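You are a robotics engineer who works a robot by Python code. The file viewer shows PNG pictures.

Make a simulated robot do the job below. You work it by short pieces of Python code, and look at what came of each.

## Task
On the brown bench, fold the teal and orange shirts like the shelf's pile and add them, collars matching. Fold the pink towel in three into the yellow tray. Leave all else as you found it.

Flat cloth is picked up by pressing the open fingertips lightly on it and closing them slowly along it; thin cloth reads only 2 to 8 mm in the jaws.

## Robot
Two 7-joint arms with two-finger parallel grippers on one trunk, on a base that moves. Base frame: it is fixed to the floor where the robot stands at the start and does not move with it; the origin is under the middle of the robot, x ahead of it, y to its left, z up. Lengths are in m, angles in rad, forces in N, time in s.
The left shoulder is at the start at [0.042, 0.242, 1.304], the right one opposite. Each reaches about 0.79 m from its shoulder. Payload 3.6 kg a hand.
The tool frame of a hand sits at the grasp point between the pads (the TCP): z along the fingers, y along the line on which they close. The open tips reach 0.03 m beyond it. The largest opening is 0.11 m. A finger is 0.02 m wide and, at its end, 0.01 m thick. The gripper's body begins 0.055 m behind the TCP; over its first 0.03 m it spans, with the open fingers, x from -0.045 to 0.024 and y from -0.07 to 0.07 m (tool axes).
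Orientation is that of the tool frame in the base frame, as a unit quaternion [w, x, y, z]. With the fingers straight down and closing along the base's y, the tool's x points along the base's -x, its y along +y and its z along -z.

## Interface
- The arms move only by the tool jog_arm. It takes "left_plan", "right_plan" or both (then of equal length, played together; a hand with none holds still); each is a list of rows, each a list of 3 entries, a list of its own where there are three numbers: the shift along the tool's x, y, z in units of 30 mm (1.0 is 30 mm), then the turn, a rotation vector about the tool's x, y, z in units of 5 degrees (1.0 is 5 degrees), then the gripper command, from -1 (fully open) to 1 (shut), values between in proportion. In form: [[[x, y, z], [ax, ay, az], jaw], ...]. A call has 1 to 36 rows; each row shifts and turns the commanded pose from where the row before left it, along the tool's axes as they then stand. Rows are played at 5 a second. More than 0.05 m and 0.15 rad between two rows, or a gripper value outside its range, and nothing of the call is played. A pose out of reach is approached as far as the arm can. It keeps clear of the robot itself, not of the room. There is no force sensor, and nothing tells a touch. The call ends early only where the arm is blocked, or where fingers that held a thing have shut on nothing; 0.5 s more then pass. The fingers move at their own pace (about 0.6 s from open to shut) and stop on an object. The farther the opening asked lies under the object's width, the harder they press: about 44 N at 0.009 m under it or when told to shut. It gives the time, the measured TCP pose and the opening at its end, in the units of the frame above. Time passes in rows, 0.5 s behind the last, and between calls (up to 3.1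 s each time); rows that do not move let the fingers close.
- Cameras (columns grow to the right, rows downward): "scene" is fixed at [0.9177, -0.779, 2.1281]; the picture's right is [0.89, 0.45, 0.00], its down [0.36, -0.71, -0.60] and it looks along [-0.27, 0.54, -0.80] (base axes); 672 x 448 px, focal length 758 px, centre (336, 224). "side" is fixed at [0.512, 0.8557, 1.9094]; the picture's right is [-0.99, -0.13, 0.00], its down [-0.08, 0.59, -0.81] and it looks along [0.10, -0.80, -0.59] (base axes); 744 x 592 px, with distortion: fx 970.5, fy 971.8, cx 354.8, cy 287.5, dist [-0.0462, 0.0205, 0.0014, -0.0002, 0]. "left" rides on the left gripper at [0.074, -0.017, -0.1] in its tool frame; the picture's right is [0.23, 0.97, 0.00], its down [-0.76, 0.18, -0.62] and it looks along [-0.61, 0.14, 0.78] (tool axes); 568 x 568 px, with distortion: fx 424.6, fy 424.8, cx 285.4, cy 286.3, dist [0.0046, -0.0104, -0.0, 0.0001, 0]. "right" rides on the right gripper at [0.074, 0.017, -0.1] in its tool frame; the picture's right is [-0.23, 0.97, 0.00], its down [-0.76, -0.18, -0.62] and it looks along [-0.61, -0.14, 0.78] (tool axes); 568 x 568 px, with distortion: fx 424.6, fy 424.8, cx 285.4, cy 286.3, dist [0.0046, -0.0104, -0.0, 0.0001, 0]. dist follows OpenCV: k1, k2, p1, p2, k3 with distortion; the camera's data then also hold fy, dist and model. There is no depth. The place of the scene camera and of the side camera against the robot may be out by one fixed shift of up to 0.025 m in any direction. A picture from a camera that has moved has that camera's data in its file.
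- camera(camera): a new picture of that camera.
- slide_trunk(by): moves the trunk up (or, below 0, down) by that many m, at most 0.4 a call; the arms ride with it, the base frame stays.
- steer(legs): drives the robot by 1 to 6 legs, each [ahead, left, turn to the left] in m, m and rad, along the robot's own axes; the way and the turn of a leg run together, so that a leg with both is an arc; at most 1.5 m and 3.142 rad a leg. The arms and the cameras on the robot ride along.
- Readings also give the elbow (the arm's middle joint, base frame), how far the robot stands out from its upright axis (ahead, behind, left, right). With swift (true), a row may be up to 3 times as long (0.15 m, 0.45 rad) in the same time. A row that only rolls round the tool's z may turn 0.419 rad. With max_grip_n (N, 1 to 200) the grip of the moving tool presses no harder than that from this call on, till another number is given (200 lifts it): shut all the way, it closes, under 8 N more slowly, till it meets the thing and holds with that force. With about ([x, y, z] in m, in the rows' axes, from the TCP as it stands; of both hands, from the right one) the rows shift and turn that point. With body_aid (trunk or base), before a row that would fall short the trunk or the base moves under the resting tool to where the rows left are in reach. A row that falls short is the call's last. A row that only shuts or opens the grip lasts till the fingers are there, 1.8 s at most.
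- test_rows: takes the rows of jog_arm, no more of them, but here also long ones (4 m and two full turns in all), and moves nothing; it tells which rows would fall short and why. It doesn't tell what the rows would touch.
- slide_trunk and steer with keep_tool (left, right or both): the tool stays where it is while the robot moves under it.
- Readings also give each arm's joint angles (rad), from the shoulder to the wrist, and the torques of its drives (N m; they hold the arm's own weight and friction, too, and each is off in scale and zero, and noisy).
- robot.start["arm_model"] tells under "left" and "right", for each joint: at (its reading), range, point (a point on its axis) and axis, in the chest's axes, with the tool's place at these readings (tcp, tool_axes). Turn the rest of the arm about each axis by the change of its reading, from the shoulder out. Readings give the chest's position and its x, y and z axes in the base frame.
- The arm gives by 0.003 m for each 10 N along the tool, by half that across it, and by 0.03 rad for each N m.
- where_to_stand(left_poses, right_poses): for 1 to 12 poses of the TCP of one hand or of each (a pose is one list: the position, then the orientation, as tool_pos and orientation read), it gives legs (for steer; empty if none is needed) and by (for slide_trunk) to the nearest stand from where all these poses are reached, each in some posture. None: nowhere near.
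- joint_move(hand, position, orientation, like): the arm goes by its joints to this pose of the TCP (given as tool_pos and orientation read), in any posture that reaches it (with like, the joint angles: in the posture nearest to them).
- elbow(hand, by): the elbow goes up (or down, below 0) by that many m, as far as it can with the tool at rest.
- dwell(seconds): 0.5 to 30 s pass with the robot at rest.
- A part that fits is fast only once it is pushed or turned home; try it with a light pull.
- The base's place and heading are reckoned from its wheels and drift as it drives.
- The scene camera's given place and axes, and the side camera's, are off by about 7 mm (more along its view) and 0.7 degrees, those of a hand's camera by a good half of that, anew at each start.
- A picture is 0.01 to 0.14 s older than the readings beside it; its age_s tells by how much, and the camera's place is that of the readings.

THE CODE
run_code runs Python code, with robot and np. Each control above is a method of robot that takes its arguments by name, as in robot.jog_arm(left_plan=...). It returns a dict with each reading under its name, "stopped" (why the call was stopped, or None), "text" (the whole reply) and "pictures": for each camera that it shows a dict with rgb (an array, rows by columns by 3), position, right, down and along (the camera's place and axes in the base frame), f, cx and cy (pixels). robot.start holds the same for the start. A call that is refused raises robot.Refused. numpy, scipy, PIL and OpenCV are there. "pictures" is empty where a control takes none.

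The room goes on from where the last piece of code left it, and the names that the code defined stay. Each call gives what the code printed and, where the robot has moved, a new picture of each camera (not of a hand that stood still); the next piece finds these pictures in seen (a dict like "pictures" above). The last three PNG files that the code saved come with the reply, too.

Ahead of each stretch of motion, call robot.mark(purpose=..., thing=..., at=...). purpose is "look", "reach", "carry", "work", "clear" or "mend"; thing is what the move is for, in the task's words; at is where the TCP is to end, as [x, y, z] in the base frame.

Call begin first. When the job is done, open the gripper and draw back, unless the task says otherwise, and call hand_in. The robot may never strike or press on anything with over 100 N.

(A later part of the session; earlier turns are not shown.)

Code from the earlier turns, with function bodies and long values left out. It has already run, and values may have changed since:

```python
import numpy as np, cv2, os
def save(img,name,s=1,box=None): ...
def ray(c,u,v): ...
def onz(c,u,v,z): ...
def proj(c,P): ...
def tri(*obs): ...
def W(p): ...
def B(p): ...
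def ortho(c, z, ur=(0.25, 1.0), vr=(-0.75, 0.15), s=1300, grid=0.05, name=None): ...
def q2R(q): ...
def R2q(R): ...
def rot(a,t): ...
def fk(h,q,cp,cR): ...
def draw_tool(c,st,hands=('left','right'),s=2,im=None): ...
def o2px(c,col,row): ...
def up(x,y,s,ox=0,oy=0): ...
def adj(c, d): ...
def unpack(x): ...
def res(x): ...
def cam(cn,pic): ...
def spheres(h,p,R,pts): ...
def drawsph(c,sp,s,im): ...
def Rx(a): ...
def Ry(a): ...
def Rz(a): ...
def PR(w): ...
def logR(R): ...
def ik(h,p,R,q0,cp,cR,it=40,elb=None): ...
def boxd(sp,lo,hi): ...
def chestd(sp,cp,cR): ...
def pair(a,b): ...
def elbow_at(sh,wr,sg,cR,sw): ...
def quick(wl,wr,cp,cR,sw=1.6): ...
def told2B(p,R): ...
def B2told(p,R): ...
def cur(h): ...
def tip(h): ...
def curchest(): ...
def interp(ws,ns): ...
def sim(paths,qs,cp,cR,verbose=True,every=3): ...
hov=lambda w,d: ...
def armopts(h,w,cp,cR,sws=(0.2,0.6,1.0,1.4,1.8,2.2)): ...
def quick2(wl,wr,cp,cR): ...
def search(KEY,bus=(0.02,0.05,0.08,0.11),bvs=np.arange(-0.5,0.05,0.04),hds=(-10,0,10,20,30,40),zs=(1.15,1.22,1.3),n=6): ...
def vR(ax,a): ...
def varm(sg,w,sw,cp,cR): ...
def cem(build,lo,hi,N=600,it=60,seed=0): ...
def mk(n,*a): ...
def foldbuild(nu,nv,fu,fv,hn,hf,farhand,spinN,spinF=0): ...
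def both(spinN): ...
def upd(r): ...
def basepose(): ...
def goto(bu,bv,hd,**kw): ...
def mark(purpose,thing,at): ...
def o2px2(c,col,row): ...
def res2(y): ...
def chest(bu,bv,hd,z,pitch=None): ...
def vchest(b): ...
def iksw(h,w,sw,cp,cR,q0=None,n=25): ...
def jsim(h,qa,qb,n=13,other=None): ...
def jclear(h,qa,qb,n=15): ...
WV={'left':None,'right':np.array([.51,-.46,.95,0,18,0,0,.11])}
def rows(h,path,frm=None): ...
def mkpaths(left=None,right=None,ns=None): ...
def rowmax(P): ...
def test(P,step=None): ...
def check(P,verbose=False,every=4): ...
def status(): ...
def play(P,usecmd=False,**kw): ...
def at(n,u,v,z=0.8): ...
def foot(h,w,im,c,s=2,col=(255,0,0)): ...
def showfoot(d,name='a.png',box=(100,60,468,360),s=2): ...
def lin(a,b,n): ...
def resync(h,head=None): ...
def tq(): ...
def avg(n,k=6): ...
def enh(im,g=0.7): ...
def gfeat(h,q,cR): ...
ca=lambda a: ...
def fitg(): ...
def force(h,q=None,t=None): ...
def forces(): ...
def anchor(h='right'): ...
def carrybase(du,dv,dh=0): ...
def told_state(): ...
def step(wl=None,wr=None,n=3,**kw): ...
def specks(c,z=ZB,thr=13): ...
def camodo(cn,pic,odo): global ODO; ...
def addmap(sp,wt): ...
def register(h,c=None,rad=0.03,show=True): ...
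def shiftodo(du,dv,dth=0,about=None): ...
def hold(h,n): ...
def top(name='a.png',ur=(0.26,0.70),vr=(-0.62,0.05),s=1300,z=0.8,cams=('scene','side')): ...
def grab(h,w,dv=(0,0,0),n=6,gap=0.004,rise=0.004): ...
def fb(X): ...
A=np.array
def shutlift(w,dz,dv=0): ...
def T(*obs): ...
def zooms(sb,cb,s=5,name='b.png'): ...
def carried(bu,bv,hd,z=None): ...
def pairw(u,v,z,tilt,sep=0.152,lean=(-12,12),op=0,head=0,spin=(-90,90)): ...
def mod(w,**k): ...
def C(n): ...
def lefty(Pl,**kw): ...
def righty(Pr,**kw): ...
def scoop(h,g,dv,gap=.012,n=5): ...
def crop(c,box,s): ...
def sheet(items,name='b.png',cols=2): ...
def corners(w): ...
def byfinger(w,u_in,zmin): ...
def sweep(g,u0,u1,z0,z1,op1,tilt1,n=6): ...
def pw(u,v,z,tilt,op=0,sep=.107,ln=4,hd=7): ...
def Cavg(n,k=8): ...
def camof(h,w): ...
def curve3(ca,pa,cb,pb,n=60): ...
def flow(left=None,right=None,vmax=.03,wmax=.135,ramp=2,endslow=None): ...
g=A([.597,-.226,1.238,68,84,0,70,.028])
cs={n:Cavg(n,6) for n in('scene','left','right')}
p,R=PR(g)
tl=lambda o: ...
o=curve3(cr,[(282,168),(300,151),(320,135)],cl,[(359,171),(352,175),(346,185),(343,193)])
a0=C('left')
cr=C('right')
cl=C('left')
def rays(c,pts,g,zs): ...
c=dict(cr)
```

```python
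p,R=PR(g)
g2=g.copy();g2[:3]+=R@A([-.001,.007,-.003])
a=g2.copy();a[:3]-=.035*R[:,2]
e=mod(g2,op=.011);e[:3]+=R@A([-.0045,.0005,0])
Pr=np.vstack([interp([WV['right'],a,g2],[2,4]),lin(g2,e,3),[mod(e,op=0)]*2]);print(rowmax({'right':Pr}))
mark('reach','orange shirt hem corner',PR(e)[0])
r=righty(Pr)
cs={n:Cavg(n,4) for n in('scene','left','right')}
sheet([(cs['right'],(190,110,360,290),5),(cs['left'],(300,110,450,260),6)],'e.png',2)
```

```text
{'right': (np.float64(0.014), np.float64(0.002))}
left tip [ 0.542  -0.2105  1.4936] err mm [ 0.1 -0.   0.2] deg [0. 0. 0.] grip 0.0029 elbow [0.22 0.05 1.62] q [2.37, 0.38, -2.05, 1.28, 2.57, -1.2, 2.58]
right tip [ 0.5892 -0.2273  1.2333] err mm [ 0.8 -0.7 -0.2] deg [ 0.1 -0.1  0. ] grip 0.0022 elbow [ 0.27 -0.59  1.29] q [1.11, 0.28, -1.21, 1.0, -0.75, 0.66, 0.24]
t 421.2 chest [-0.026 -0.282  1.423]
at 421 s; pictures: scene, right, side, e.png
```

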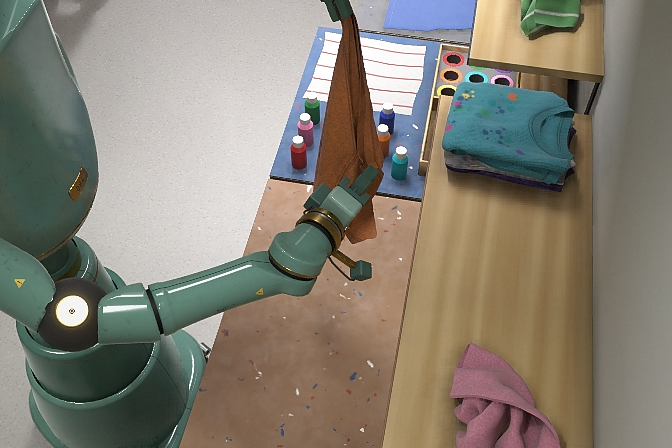

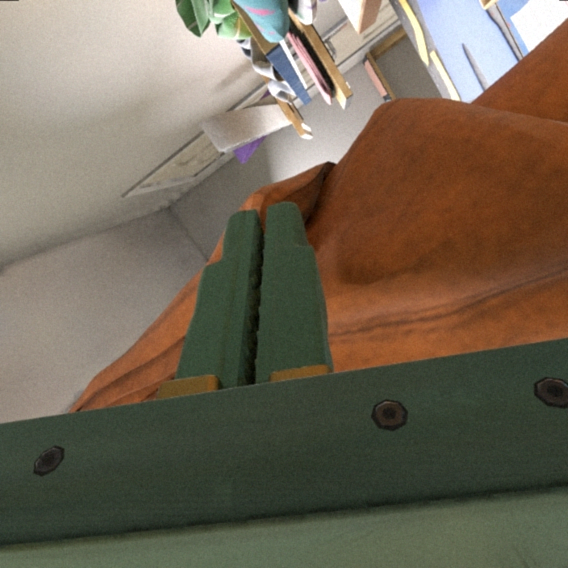

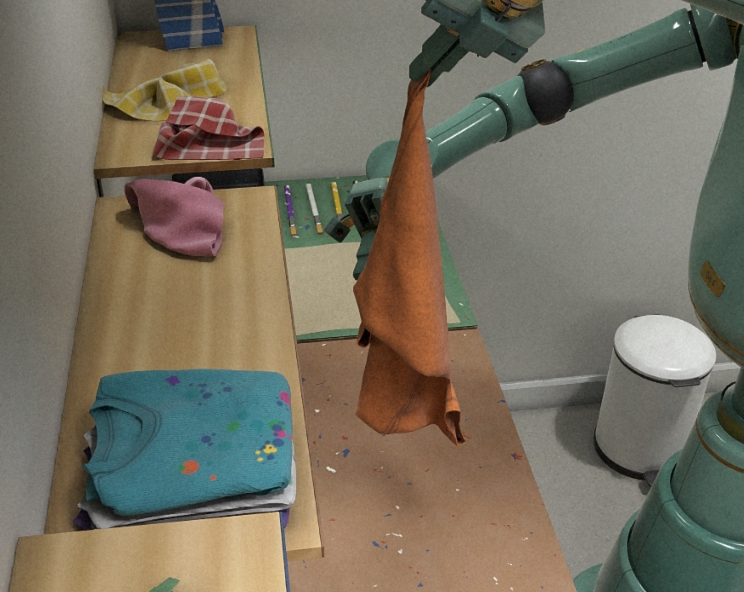

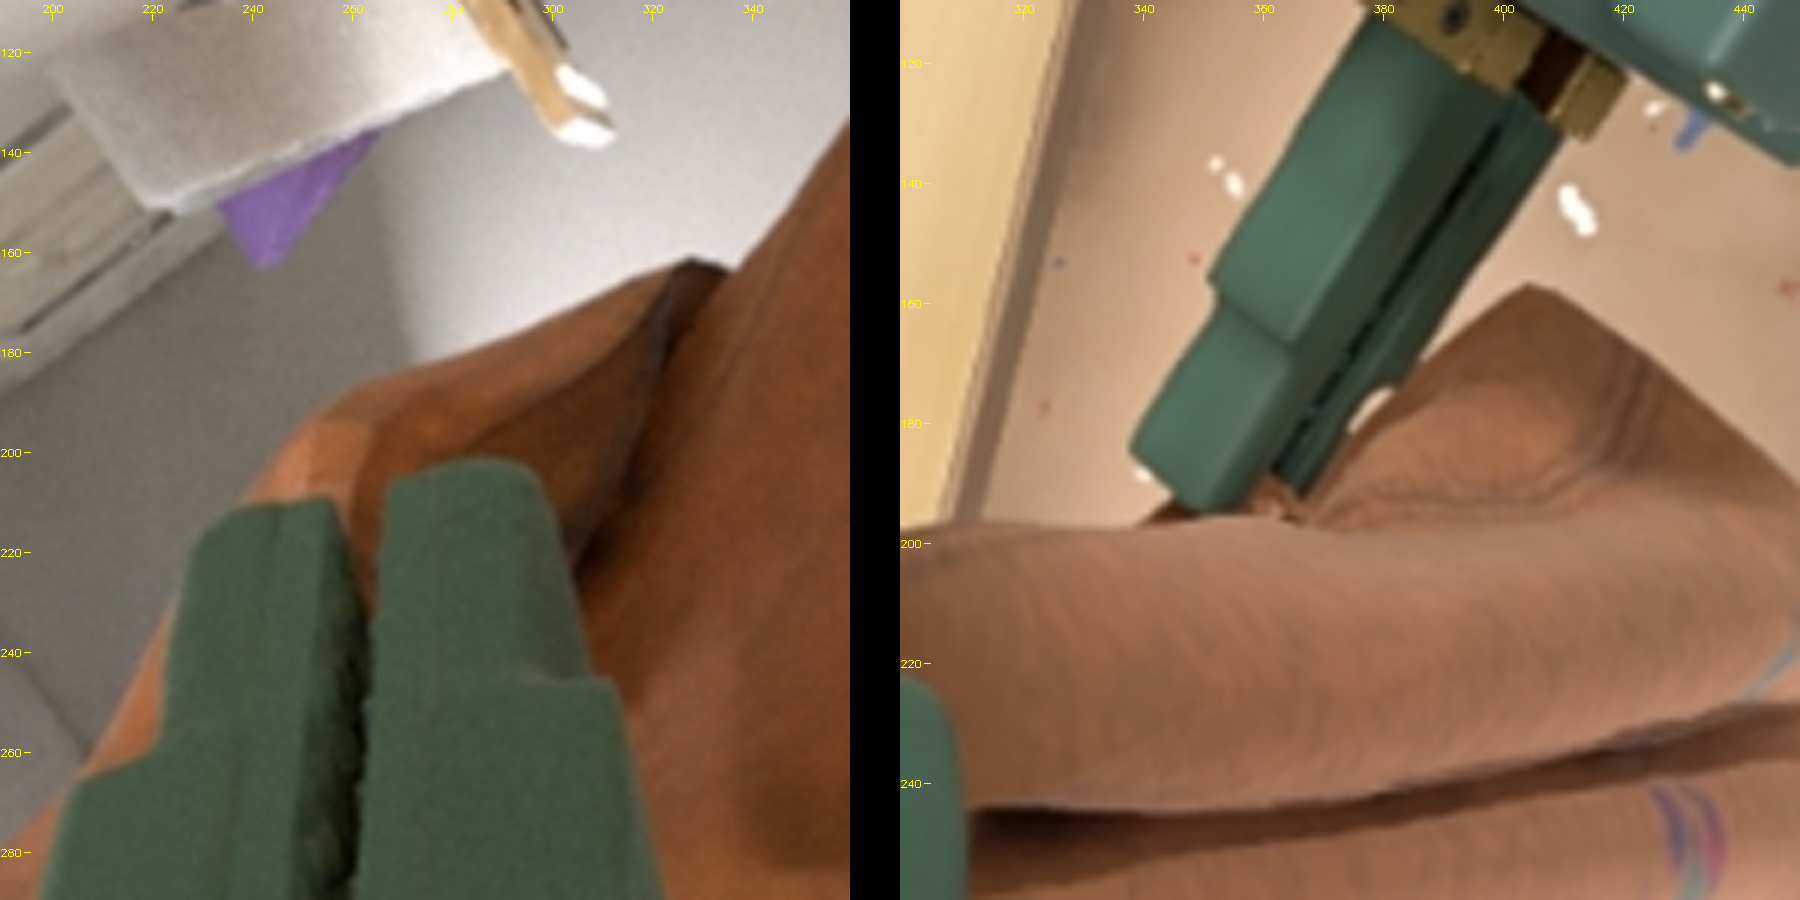

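```python
Lw=[[.535,-.205,1.49,50,30,-22,-6,0],[.50,-.18,1.46,-15,29,-20,-4,0],[.455,-.15,1.415,-70,27,-17,-2,0],[.43,-.14,1.385,-90,25,-15,0,0]]
Rw=[[.585,-.275,1.27,62,74,3,62,0],[.53,-.35,1.305,62,55,12,45,0],[.465,-.39,1.355,76,35,15,20,0],[.43,-.398,1.385,90,25,15,0,0]]
P=flow(Lw,Rw,vmax=.02,wmax=.145,ramp=1,endslow=3)
print(np.linalg.norm(P['left'][:,:3]-P['right'][:,:3],axis=1).round(3));check(P,True,5);print(len(P['left']),rowmax(P));test(P)
```

```text
[0.26  0.252 0.244 0.239 0.235 0.233 0.231 0.23  0.23  0.23  0.231 0.232 0.232 0.234 0.236 0.238 0.241 0.244 0.247 0.251 0.254 0.256 0.258]
0  l q[ 2.4  0.4 -2.   1.3  2.6 -1.2  2.5] e0.000 el[0.22 0.05 1.62] d0.52 r q[ 1.1  0.3 -1.2  1.1 -0.8  0.6  0.3] e0.000 el[ 0.27 -0.6   1.3 ] d0.55
5  l q[ 2.3  0.5 -1.9  1.4  2.4 -1.3  1.9] e0.000 el[0.22 0.07 1.6 ] d0.50 r q[ 1.5  0.6 -1.7  1.4 -0.8  0.3  1.1] e0.000 el[ 0.27 -0.66  1.4 ] d0.50
10  l q[ 2.2  0.6 -1.8  1.5  2.3 -1.4  1.3] e0.000 el[0.22 0.1  1.58] d0.47 r q[ 2.   0.6 -2.2  1.7 -0.7  0.1  1.6] e0.000 el[ 0.25 -0.68  1.52] d0.44
15  l q[ 2.1  0.7 -1.7  1.7  2.2 -1.5  0.7] e0.000 el[0.22 0.13 1.56] d0.44 r q[ 2.5  0.5 -2.6  1.9 -0.7  0.2  2. ] e0.013 el[ 0.2  -0.65  1.62] d0.40
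20  l q[ 2.1  0.8 -1.6  1.9  2.1 -1.6  0.2] e0.000 el[0.21 0.16 1.53] d0.39 r q[ 2.7  0.4 -2.6  2.  -1.   0.6  2.4] e0.000 el[ 0.14 -0.63  1.68] d0.38
22  l q[ 2.   0.8 -1.6  2.   2.1 -1.6  0.2] e0.000 el[0.21 0.17 1.53] d0.38 r q[ 2.8  0.4 -2.6  2.  -1.   0.7  2.3] e0.000 el[ 0.13 -0.62  1.69] d0.38
close: {('right', 'err'): (0.013, 15)}
23 {'left': (np.float64(0.015), np.float64(0.145)), 'right': (np.float64(0.018), np.float64(0.077))}
test (step 1): every row is in reach {'left': (np.float64(0.015), np.float64(0.145)), 'right': (np.float64(0.018), np.float64(0.077))}
at 421 s; pictures: scene, side
```

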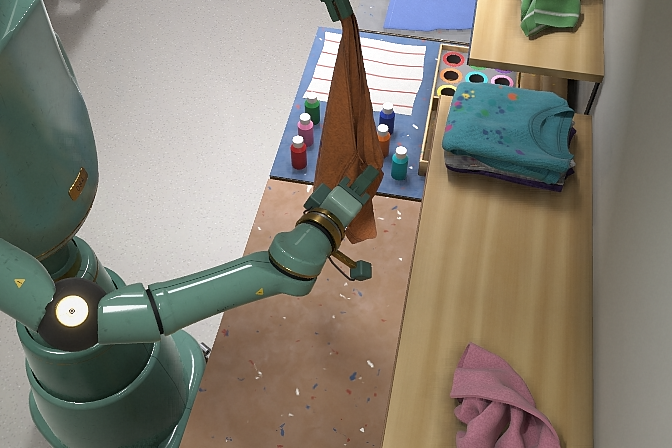

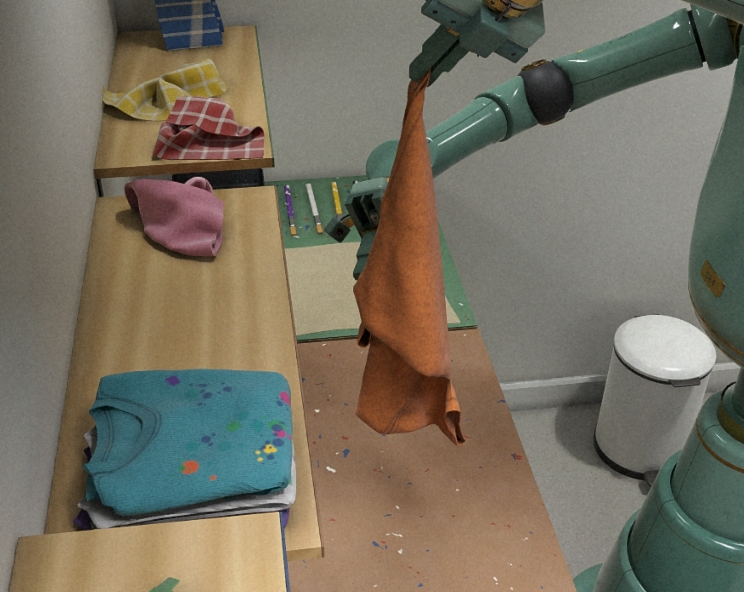

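```python
Lw=[[.535,-.205,1.485,50,30,-22,-6,0],[.505,-.18,1.45,-15,30,-20,-4,0],[.465,-.152,1.385,-68,31,-17,-2,0],[.44,-.14,1.34,-90,32,-15,0,0]]
Rw=[[.585,-.28,1.265,62,82,0,50,0],[.54,-.345,1.29,62,72,3,24,0],[.48,-.388,1.32,78,48,11,7,0],[.44,-.398,1.34,90,32,15,0,0]]
P=flow(Lw,Rw,vmax=.02,wmax=.145,ramp=1,endslow=3)
print(np.linalg.norm(P['left'][:,:3]-P['right'][:,:3],axis=1).round(3));check(P,True,3);print(len(P['left']),rowmax(P));test(P)
```

```text
[0.26  0.253 0.246 0.241 0.237 0.235 0.234 0.233 0.232 0.232 0.232 0.232 0.232 0.233 0.234 0.236 0.238 0.24  0.243 0.246 0.25  0.254 0.256 0.258]
0  l q[ 2.4  0.4 -2.   1.3  2.6 -1.2  2.5] e0.000 el[0.22 0.05 1.62] d0.52 r q[ 1.1  0.3 -1.2  1.1 -0.7  0.6  0.3] e0.000 el[ 0.27 -0.6   1.29] d0.54
3  l q[ 2.3  0.4 -2.   1.3  2.5 -1.2  2.2] e0.000 el[0.22 0.07 1.61] d0.51 r q[ 1.3  0.5 -1.5  1.4 -0.7  0.   0.8] e0.000 el[ 0.26 -0.66  1.33] d0.49
6  l q[ 2.3  0.5 -1.9  1.4  2.4 -1.3  1.8] e0.000 el[0.22 0.08 1.6 ] d0.50 r q[ 1.5  0.6 -1.8  1.7 -0.3 -0.4  1. ] e0.000 el[ 0.27 -0.68  1.4 ] d0.45
9  l q[ 2.2  0.5 -1.8  1.5  2.3 -1.3  1.5] e0.000 el[0.22 0.1  1.59] d0.48 r q[ 1.7  0.6 -2.   1.8  0.1 -0.7  1. ] e0.000 el[ 0.26 -0.68  1.43] d0.41
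12  l q[ 2.2  0.6 -1.8  1.6  2.2 -1.4  1.2] e0.000 el[0.22 0.11 1.57] d0.46 r q[ 1.8  0.6 -2.   2.   0.4 -1.   1. ] e0.000 el[ 0.26 -0.69  1.46] d0.37
15  l q[ 2.1  0.7 -1.7  1.7  2.1 -1.4  0.8] e0.000 el[0.22 0.13 1.56] d0.43 r q[ 1.9  0.6 -2.   2.1  0.7 -1.1  0.9] e0.000 el[ 0.25 -0.69  1.49] d0.35
18  l q[ 2.1  0.8 -1.7  1.9  2.  -1.4  0.5] e0.000 el[0.21 0.15 1.54] d0.40 r q[ 2.1  0.6 -2.1  2.1  1.2 -1.1  0.7] e0.000 el[ 0.23 -0.69  1.54] d0.34
21  l q[ 2.   0.8 -1.7  2.1  1.8 -1.4  0.3] e0.000 el[0.21 0.17 1.52] d0.36 r q[ 2.3  0.7 -2.1  2.1  1.7 -1.1  0.4] e0.000 el[ 0.2  -0.7   1.58] d0.35
23  l q[ 2.   0.8 -1.7  2.1  1.8 -1.4  0.3] e0.000 el[0.21 0.17 1.51] d0.35 r q[ 2.3  0.7 -2.1  2.1  1.8 -1.1  0.2] e0.000 el[ 0.2  -0.7   1.58] d0.35
close: {}
24 {'left': (np.float64(0.018), np.float64(0.139)), 'right': (np.float64(0.015), np.float64(0.095))}
test (step 1): every row is in reach {'left': (np.float64(0.018), np.float64(0.139)), 'right': (np.float64(0.015), np.float64(0.095))}
at 421 s; pictures: scene, side
```

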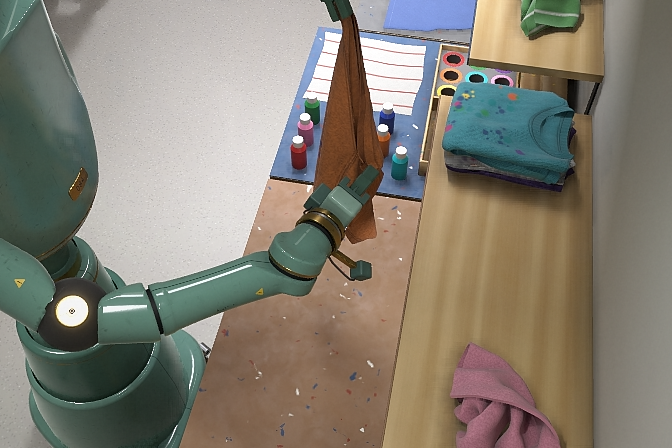

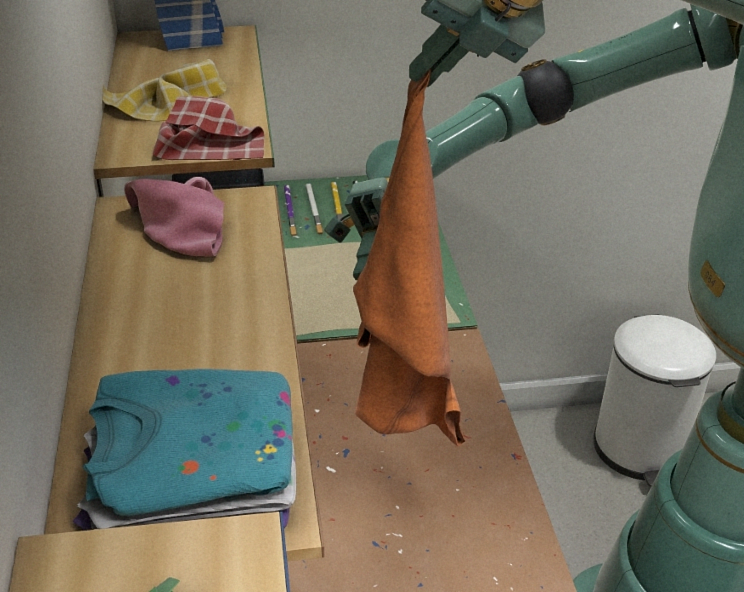

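```python
mark('work','orange shirt',(PR(P['left'][-1])[0]+PR(P['right'][-1])[0])/2)
r=play(P,usecmd=True)
```

```text
left tip [ 0.4395 -0.1398  1.3402] err mm [-0.5  0.3  0.2] deg [-0.1  0.1 -0. ] grip 0.0029 elbow [0.21 0.17 1.51] q [1.98, 0.85, -1.7, 2.12, 1.8, -1.42, 0.25]
right tip [ 0.4398 -0.3983  1.3396] err mm [-0.2 -0.3 -0.4] deg [-0.   0.1 -0.1] grip 0.0022 elbow [ 0.2  -0.7   1.58] q [2.29, 0.68, -2.06, 2.09, 1.79, -1.11, 0.26]
t 426.5 chest [-0.026 -0.282  1.424]
at 427 s; pictures: scene, right, left, side
```

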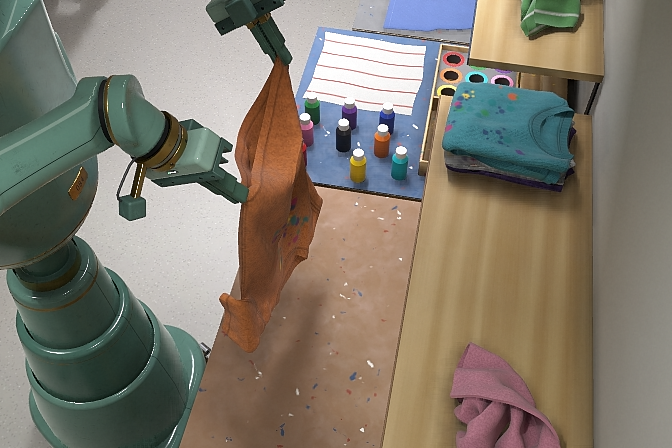

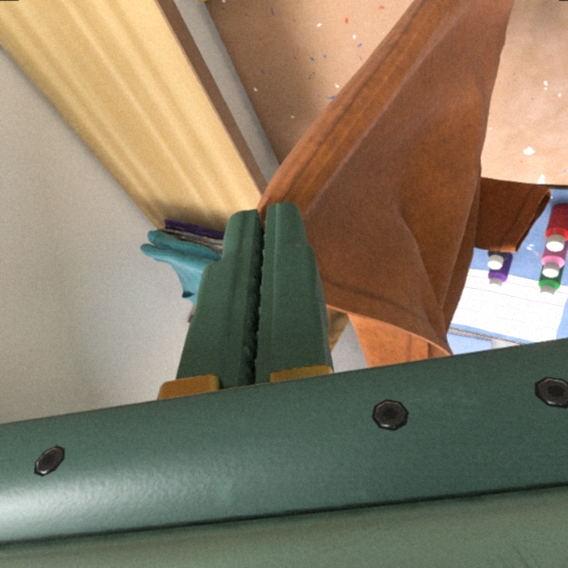

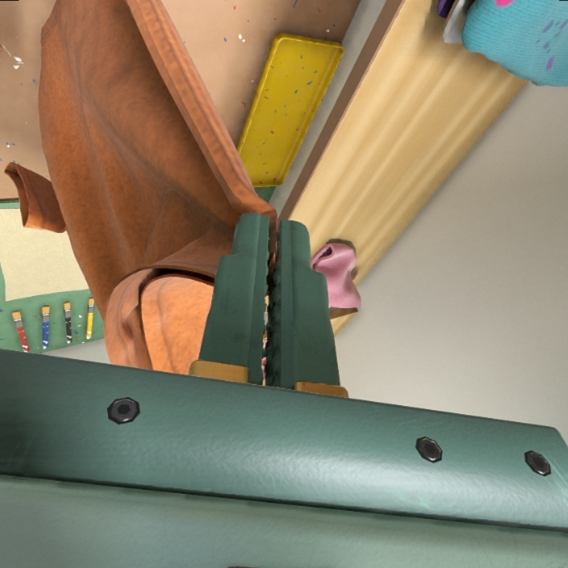

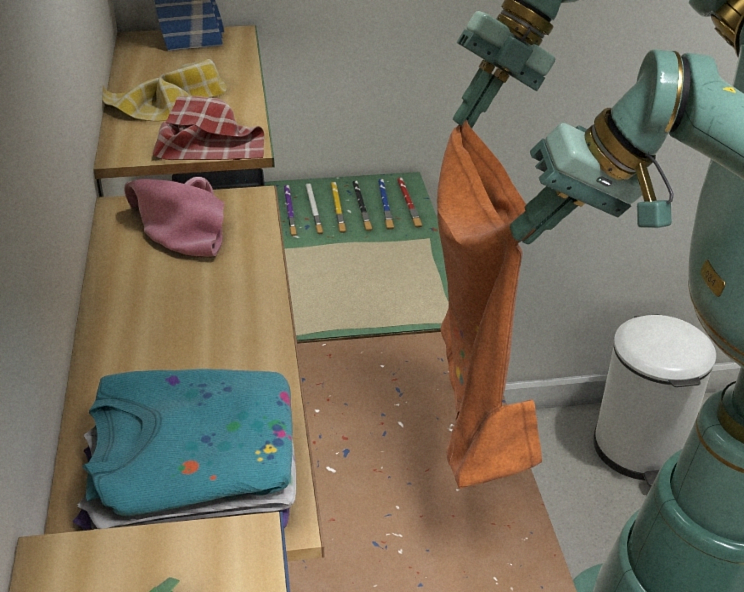

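```python
cs={n:Cavg(n,5) for n in('scene','side','left','right')}
sheet([(cs['scene'],(205,40,335,360),3.6),(cs['side'],(420,100,560,500),2.9)],'d.png',2)
sheet([(cs['right'],(200,130,340,330),5),(cs['scene'],(220,165,290,230),12)],'e.png',2)
```

```text
at 432 s; pictures: d.png, e.png
```

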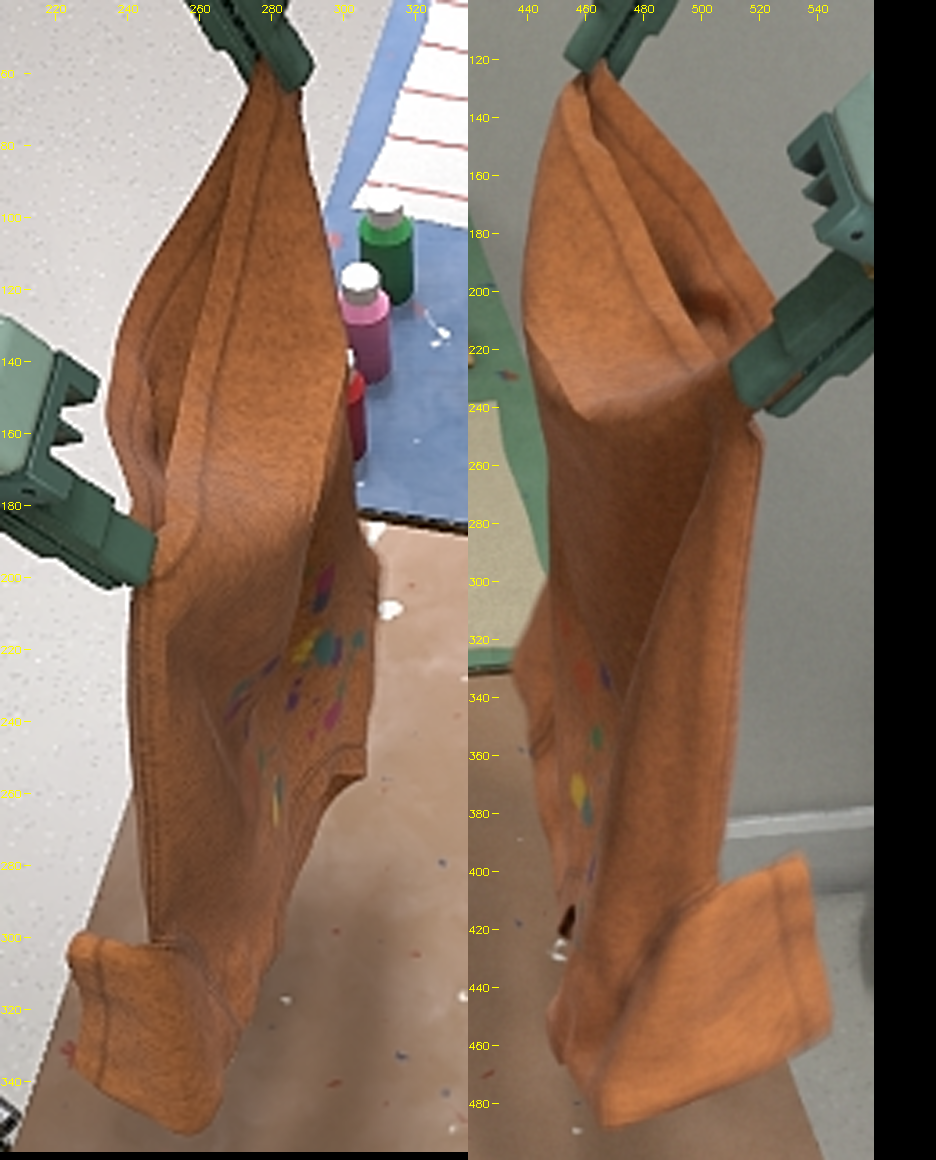

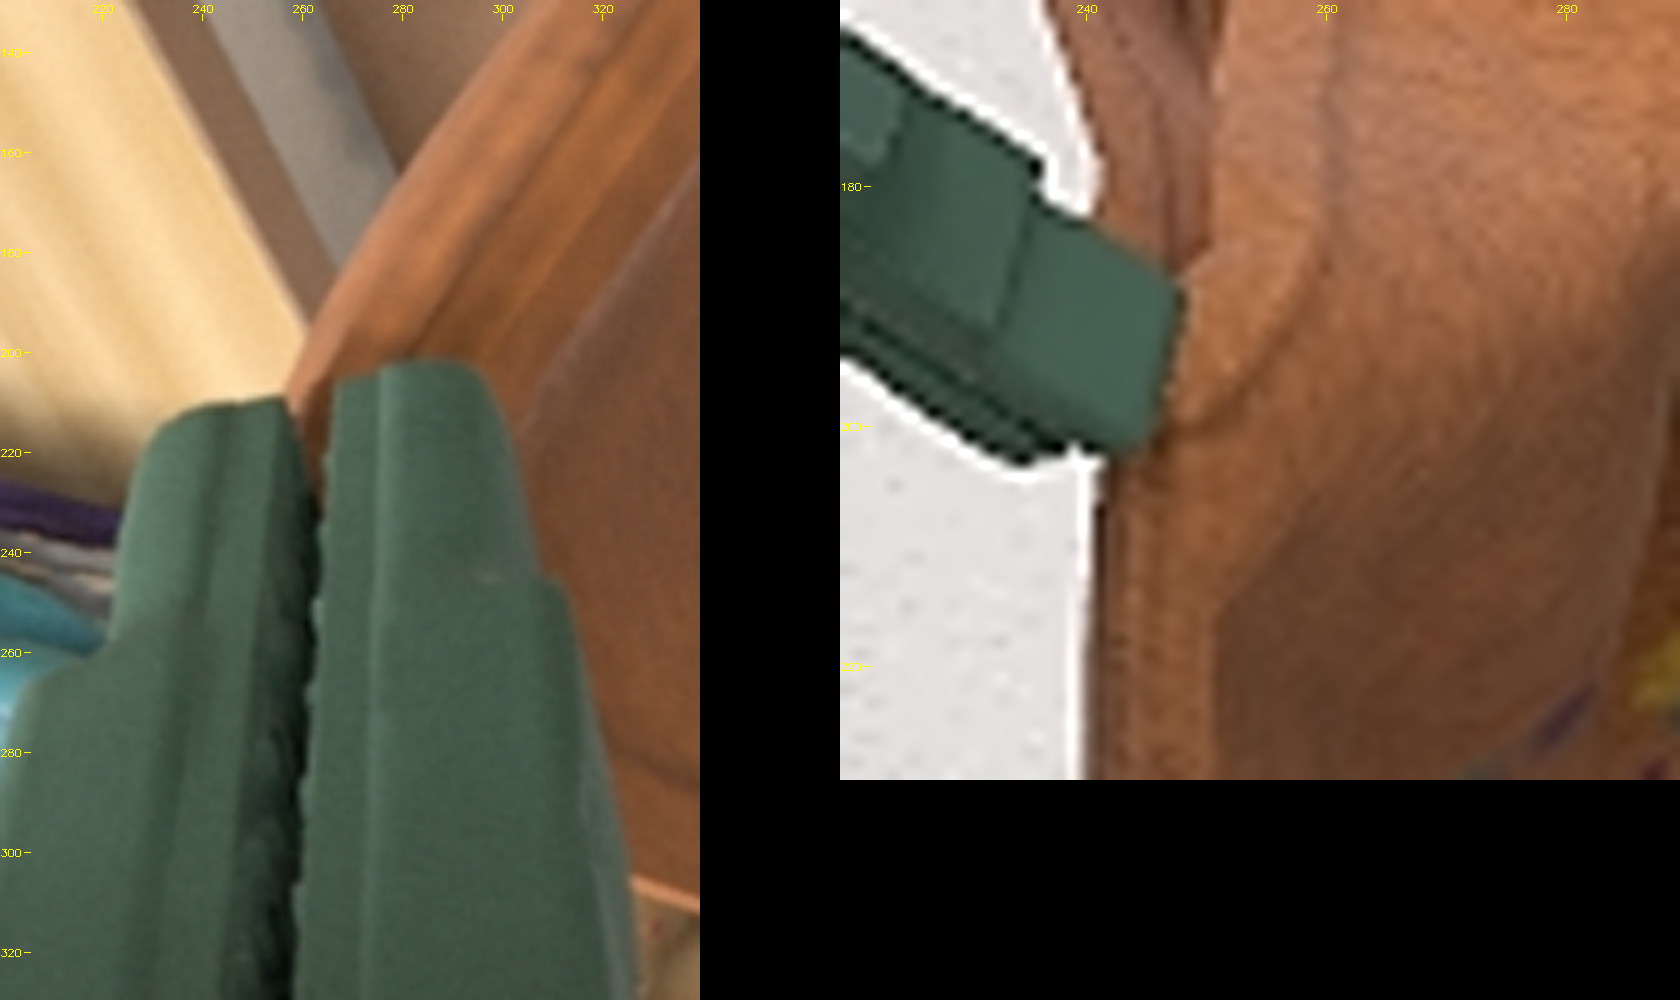

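```python
sc,sd=cs['scene'],cs['side']
fr=curve3(sc,[(251,180),(254,160),(260,130),(266,100),(271,80),(276,63)],sd,[(461,128),(466,146),(478,170),(489,195),(503,218),(509,226)])
bk=curve3(sc,[(241,178),(235,155),(238,130),(248,110),(260,90),(270,70)],sd,[(467,122),(484,143),(502,162),(514,184),(526,203),(532,215)])
for o in(fr,bk):
    q=np.vstack([tip('right'),o,tip('left')]);print(np.linalg.norm(np.diff(q,axis=0),axis=1).sum())
print('armpits',T((sc,249,301),(sd,452,300)),'shoulder R',T((sc,256,354),(sd,436,330)))
```

```text
(251, 180) [469. 151.] [ 0.442 -0.353  1.323] [0.0001, 0.0001]
(254, 160) [490. 196.] [ 0.427 -0.292  1.293] [0.0001, 0.0001]
(260, 130) [509. 226.] [ 0.42 -0.23  1.29] [0.0002, 0.0002]
(266, 100) [509. 226.] [ 0.427 -0.194  1.316] [0.0055, 0.0055]
(271, 80) [509. 226.] [ 0.432 -0.17   1.333] [0.0084, 0.0084]
(276, 63) [508. 225.] [ 0.438 -0.149  1.348] [0.0104, 0.0104]
(241, 178) [473. 129.] [ 0.435 -0.369  1.345] [0.0, 0.0]
(235, 155) [502. 162.] [ 0.409 -0.316  1.326] [0.0, 0.0]
(238, 130) [531. 214.] [ 0.39  -0.242  1.296] [0.0001, 0.0001]
(248, 110) [532. 214.] [ 0.399 -0.215  1.313] [0.0, 0.0]
(260, 90) [523. 199.] [ 0.416 -0.201  1.344] [0.0, 0.0]
(270, 70) [523. 198.] [ 0.426 -0.175  1.361] [0.0001, 0.0001]
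0.2938741307546324
0.3207464998088527
armpits (array([ 0.431, -0.392,  1.061]), [0.006, 0.006]) shoulder R (array([ 0.443, -0.437,  0.969]), [0.0026, 0.0026])
at 432 s; pictures: none, as the robot has not moved
```

```python
bu,bv,hd=basepose();print(bu,bv,hd)
mark('carry','orange shirt',[.22,-.27,1.04])
r=carrybase(-.215,0,-hd);resync('left');resync('right');status()
if not r['stopped']:
    r=upd(robot.slide_trunk(by=-.33));resync('left');resync('right');status();print(WV)
```

```text
-0.030782845083289805 -0.2834165504110034 -0.11985826957506476
base [-0.254 -0.283 -0.177]
left tip [ 0.2226 -0.1393  1.3399] err mm [-0.  0. -0.] deg [0. 0. 0.] grip 0.0029 elbow [-0.01  0.17  1.51] q [1.98, 0.85, -1.7, 2.12, 1.8, -1.42, 0.26]
right tip [ 0.2229 -0.3976  1.3395] err mm [ 0. -0.  0.] deg [0. 0. 0.] grip 0.0022 elbow [-0.02 -0.7   1.58] q [2.29, 0.68, -2.06, 2.09, 1.78, -1.11, 0.26]
t 433.8 chest [-0.243 -0.281  1.424]
left tip [ 0.2214 -0.1394  1.0105] err mm [-0. -0. -0.] deg [0. 0. 0.] grip 0.0029 elbow [0.06 0.19 1.15] q [2.09, 0.93, -1.45, 2.4, 1.9, -1.67, 0.53]
right tip [ 0.2222 -0.3979  1.0103] err mm [ 0. -0. -0.] deg [0. 0. 0.] grip 0.0022 elbow [ 0.06 -0.73  1.2 ] q [2.31, 0.82, -1.69, 2.37, 1.85, -1.5, 0.56]
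t 438.5 chest [-0.163 -0.282  1.095]
{'left': array([  0.22135014,  -0.13939249,   1.01053729, -89.88037506,  31.93260128, -15.25755503,  -0.05729578,   0.        ]), 'right': array([ 0.22219876, -0.39786471,  1.01028581, 89.89837985, 31.84293097, 15.02023746, -0.05729578,  0.        ])}
at 439 s; pictures: scene, right, left, side
```

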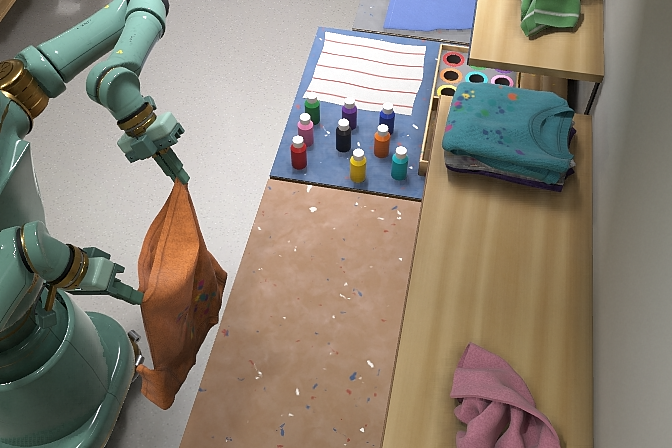

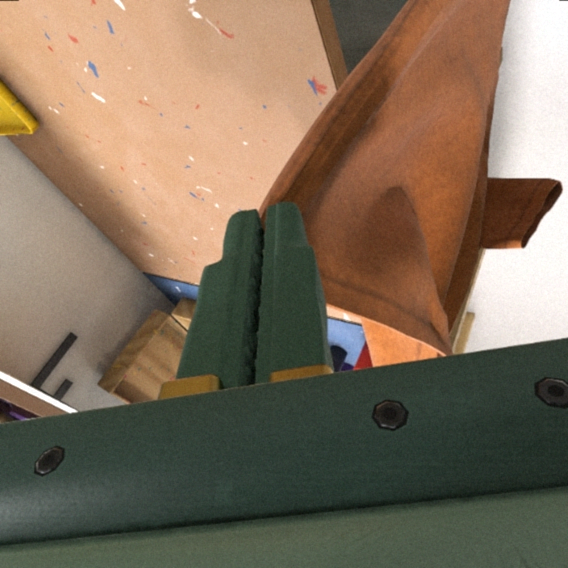

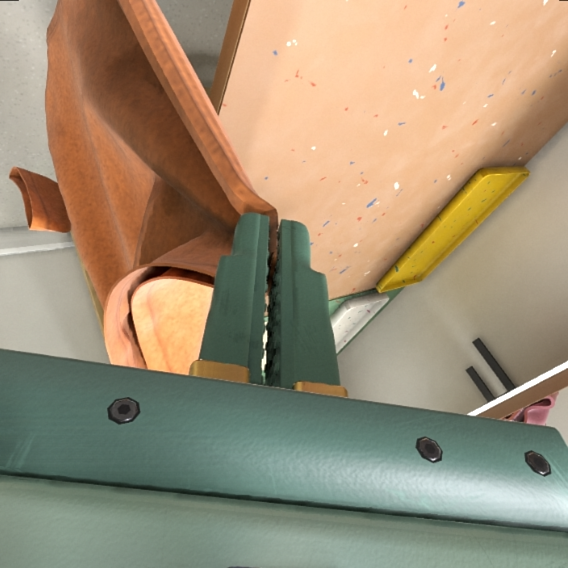

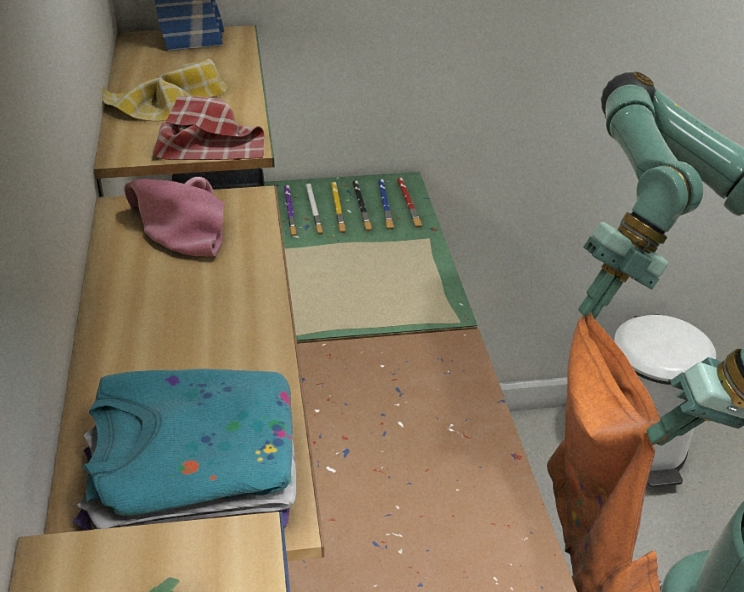

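```python
def pw2(u,z,tilt,sep,v=-.27,ln=15,op=0): return A([u,v+sep/2,z,-90,tilt,-ln,0,op]),A([u,v-sep/2,z,90,tilt,ln,0,op])
ws=[pw2(.228,.94,20,.285),pw2(.25,.885,10,.293)]
P=flow([w[0] for w in ws],[w[1] for w in ws],vmax=.02,ramp=1,endslow=2);check(P,True,30);print(len(P['left']),rowmax(P))
mark('carry','orange shirt',[.25,-.27,.915])
r=play(P)
cs={n:Cavg(n,3) for n in('scene','side')}
sheet([(cs['scene'],(130,190,270,448),4),(cs['side'],(520,340,700,592),4)],'d.png',2)
```

```text
0  l q[ 2.1  0.9 -1.5  2.4  1.9 -1.7  0.5] e0.000 el[0.06 0.19 1.15] d0.27 r q[ 2.3  0.8 -1.7  2.4  1.8 -1.5  0.5] e0.000 el[ 0.06 -0.73  1.19] d0.28
8  l q[ 1.8  0.9 -1.5  2.1  2.  -1.5  0.1] e0.000 el[0.07 0.19 1.09] d0.36 r q[ 2.   0.8 -1.8  2.1  1.9 -1.4  0.1] e0.000 el[ 0.09 -0.73  1.12] d0.36
close: {}
9 {'left': (np.float64(0.017), np.float64(0.053)), 'right': (np.float64(0.017), np.float64(0.053))}
left tip [ 0.2505 -0.1233  0.8849] err mm [ 0.4  0.1 -0. ] deg [ 0.2 -0.2  0. ] grip 0.0029 elbow [0.07 0.19 1.09] q [1.79, 0.9, -1.52, 2.08, 1.95, -1.54, 0.09]
right tip [ 0.2503 -0.4161  0.8852] err mm [0.2 0.4 0.2] deg [-0.  -0.3  0.2] grip 0.0022 elbow [ 0.09 -0.73  1.12] q [1.98, 0.82, -1.75, 2.06, 1.94, -1.37, 0.09]
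t 440.9 chest [-0.163 -0.282  1.095]
at 442 s; pictures: scene, right, left, side, d.png
```

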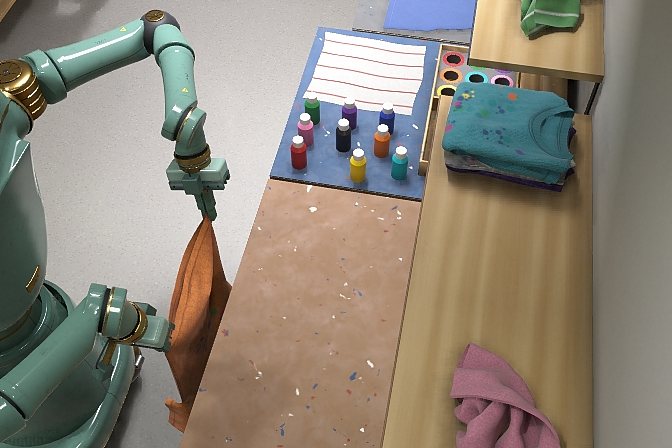

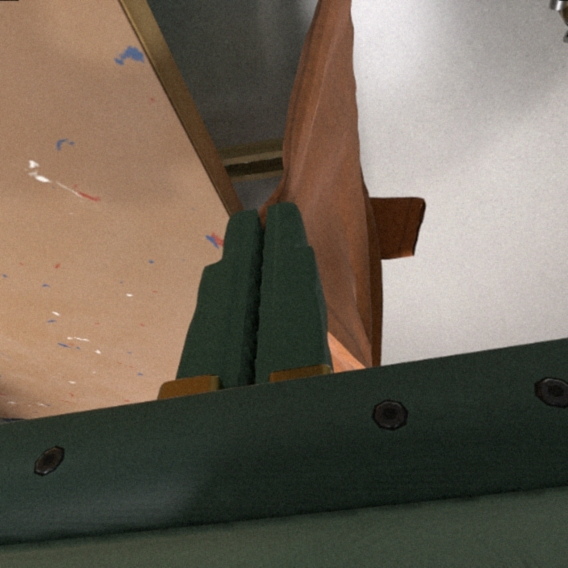

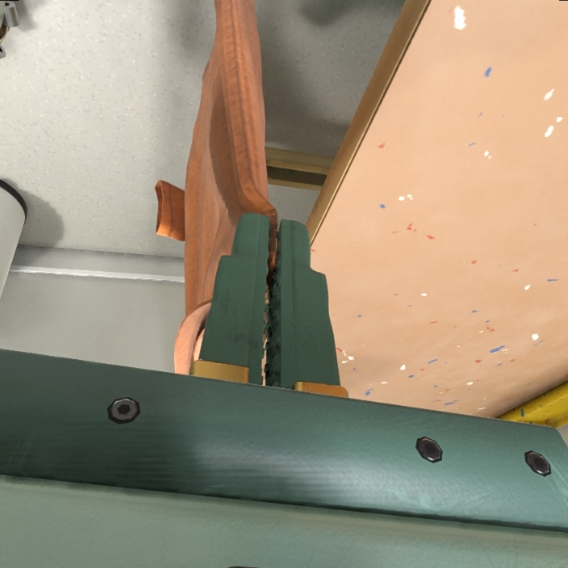

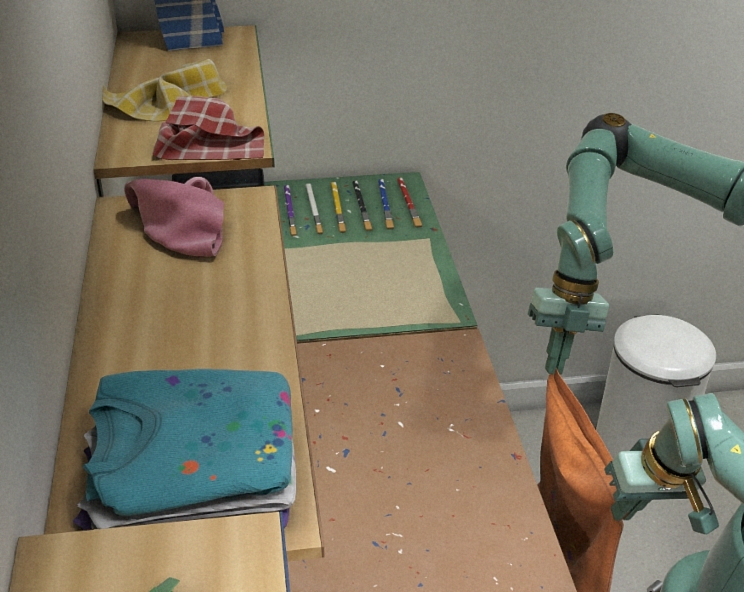

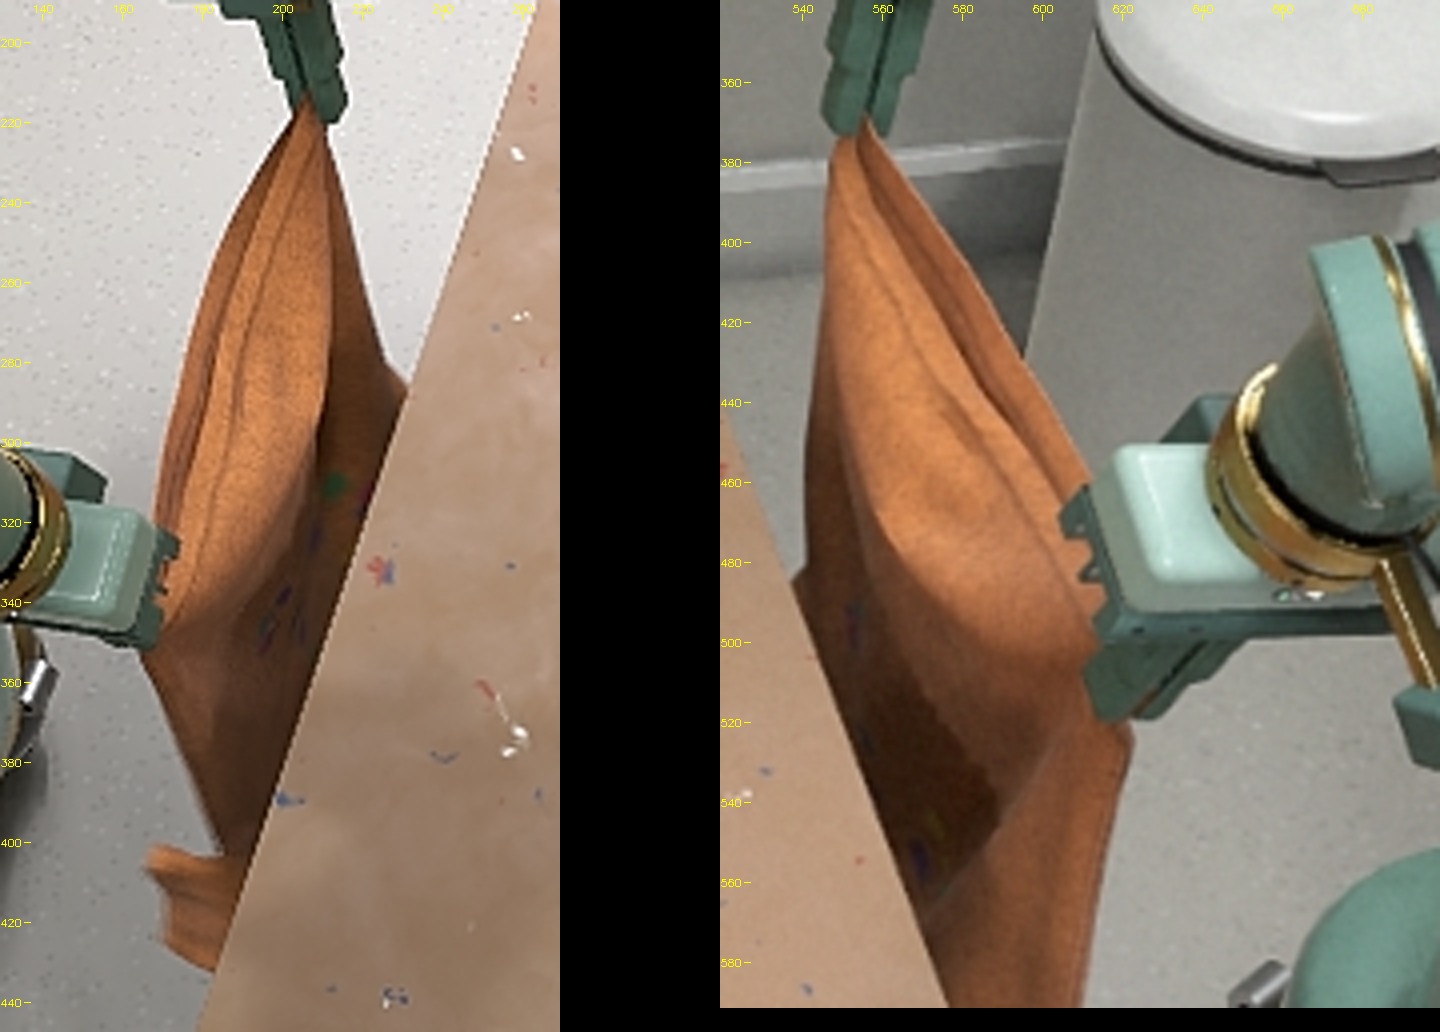

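```python
bu,bv,hd=basepose()
mark('carry','orange shirt',[.54,-.27,.915])
r=carrybase(.04-bu,-.28-bv,-hd);resync('left');resync('right');status()
```

```text
base [ 0.055 -0.276 -0.349]
left tip [ 0.5539 -0.1206  0.8852] err mm [-0. -0.  0.] deg [0. 0. 0.] grip 0.0029 elbow [0.38 0.19 1.09] q [1.79, 0.9, -1.52, 2.08, 1.95, -1.54, 0.09]
right tip [ 0.5533 -0.4132  0.8847] err mm [-0. -0. -0.] deg [0. 0. 0.] grip 0.0022 elbow [ 0.39 -0.73  1.12] q [1.98, 0.82, -1.75, 2.06, 1.94, -1.37, 0.09]
t 447.2 chest [ 0.14  -0.278  1.095]
at 447 s; pictures: scene, right, left, side
```

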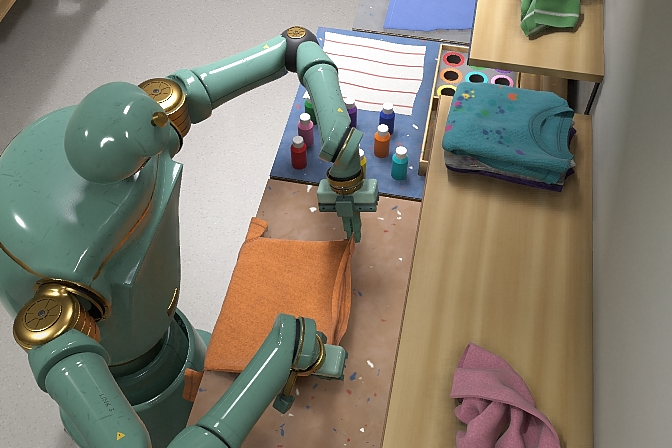

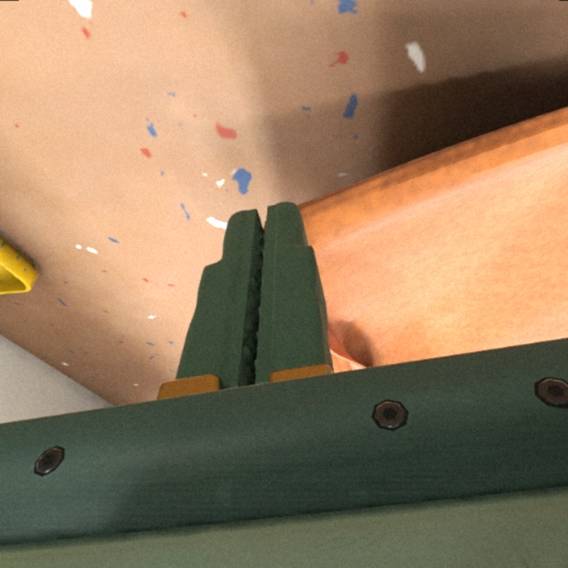

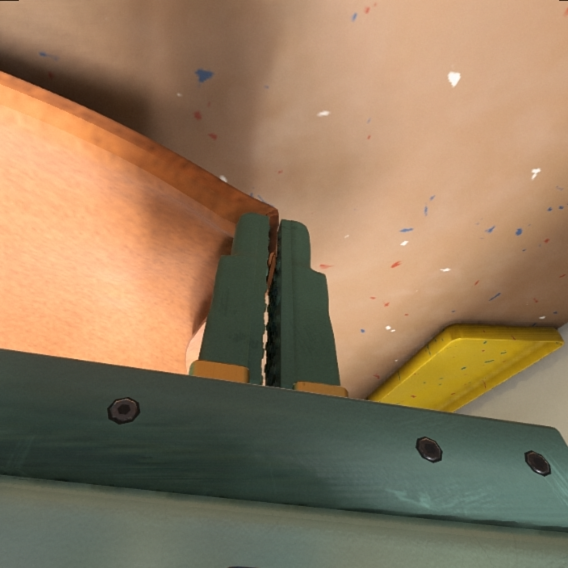

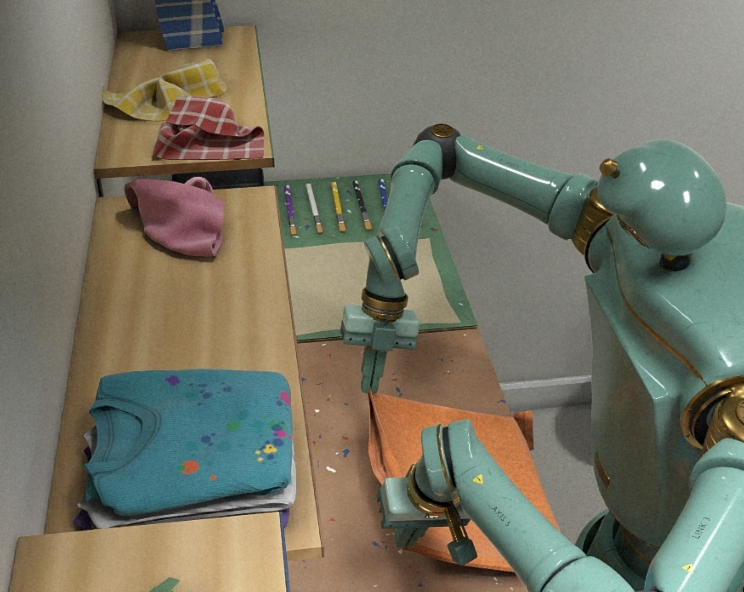

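```python
rl=register('left');rr=register('right')
ws=[pw2(.66,.852,20,.296,v=-.268,ln=12),pw2(.75,.822,31,.298,v=-.268,ln=9)]
P=flow([w[0] for w in ws],[w[1] for w in ws],vmax=.017,ramp=2,endslow=2);check(P,True,30);print(len(P['left']),rowmax(P))
```

```text
left n 5 / 21 true-told at tip (u,v,rot,z) [-3.6  8.4 -2.1  3.9] sd [0.7 0.8 4.1 0.8] rms 0.46
right n 8 / 26 true-told at tip (u,v,rot,z) [ 1.1  2.9  6.3 -2.7] sd [0.7 0.7 3.  0.5] rms 1.07
0  l q[ 1.8  0.9 -1.5  2.1  1.9 -1.5  0.1] e0.000 el[0.38 0.19 1.08] d0.36 r q[ 2.   0.8 -1.8  2.   1.9 -1.4  0.1] e0.000 el[ 0.39 -0.73  1.12] d0.36
13  l q[ 1.6  0.6 -1.5  1.5  1.4 -1.2 -0.2] e0.000 el[0.43 0.11 1.03] d0.49 r q[ 1.8  0.5 -1.7  1.4  1.4 -1.1 -0.1] e0.000 el[ 0.44 -0.65  1.07] d0.49
close: {('left', 'shelf'): (0.046, 9), ('right', 'shelf'): (0.046, 9)}
14 {'left': (np.float64(0.016), np.float64(0.038)), 'right': (np.float64(0.016), np.float64(0.038))}
at 448 s; pictures: none, as the robot has not moved
```

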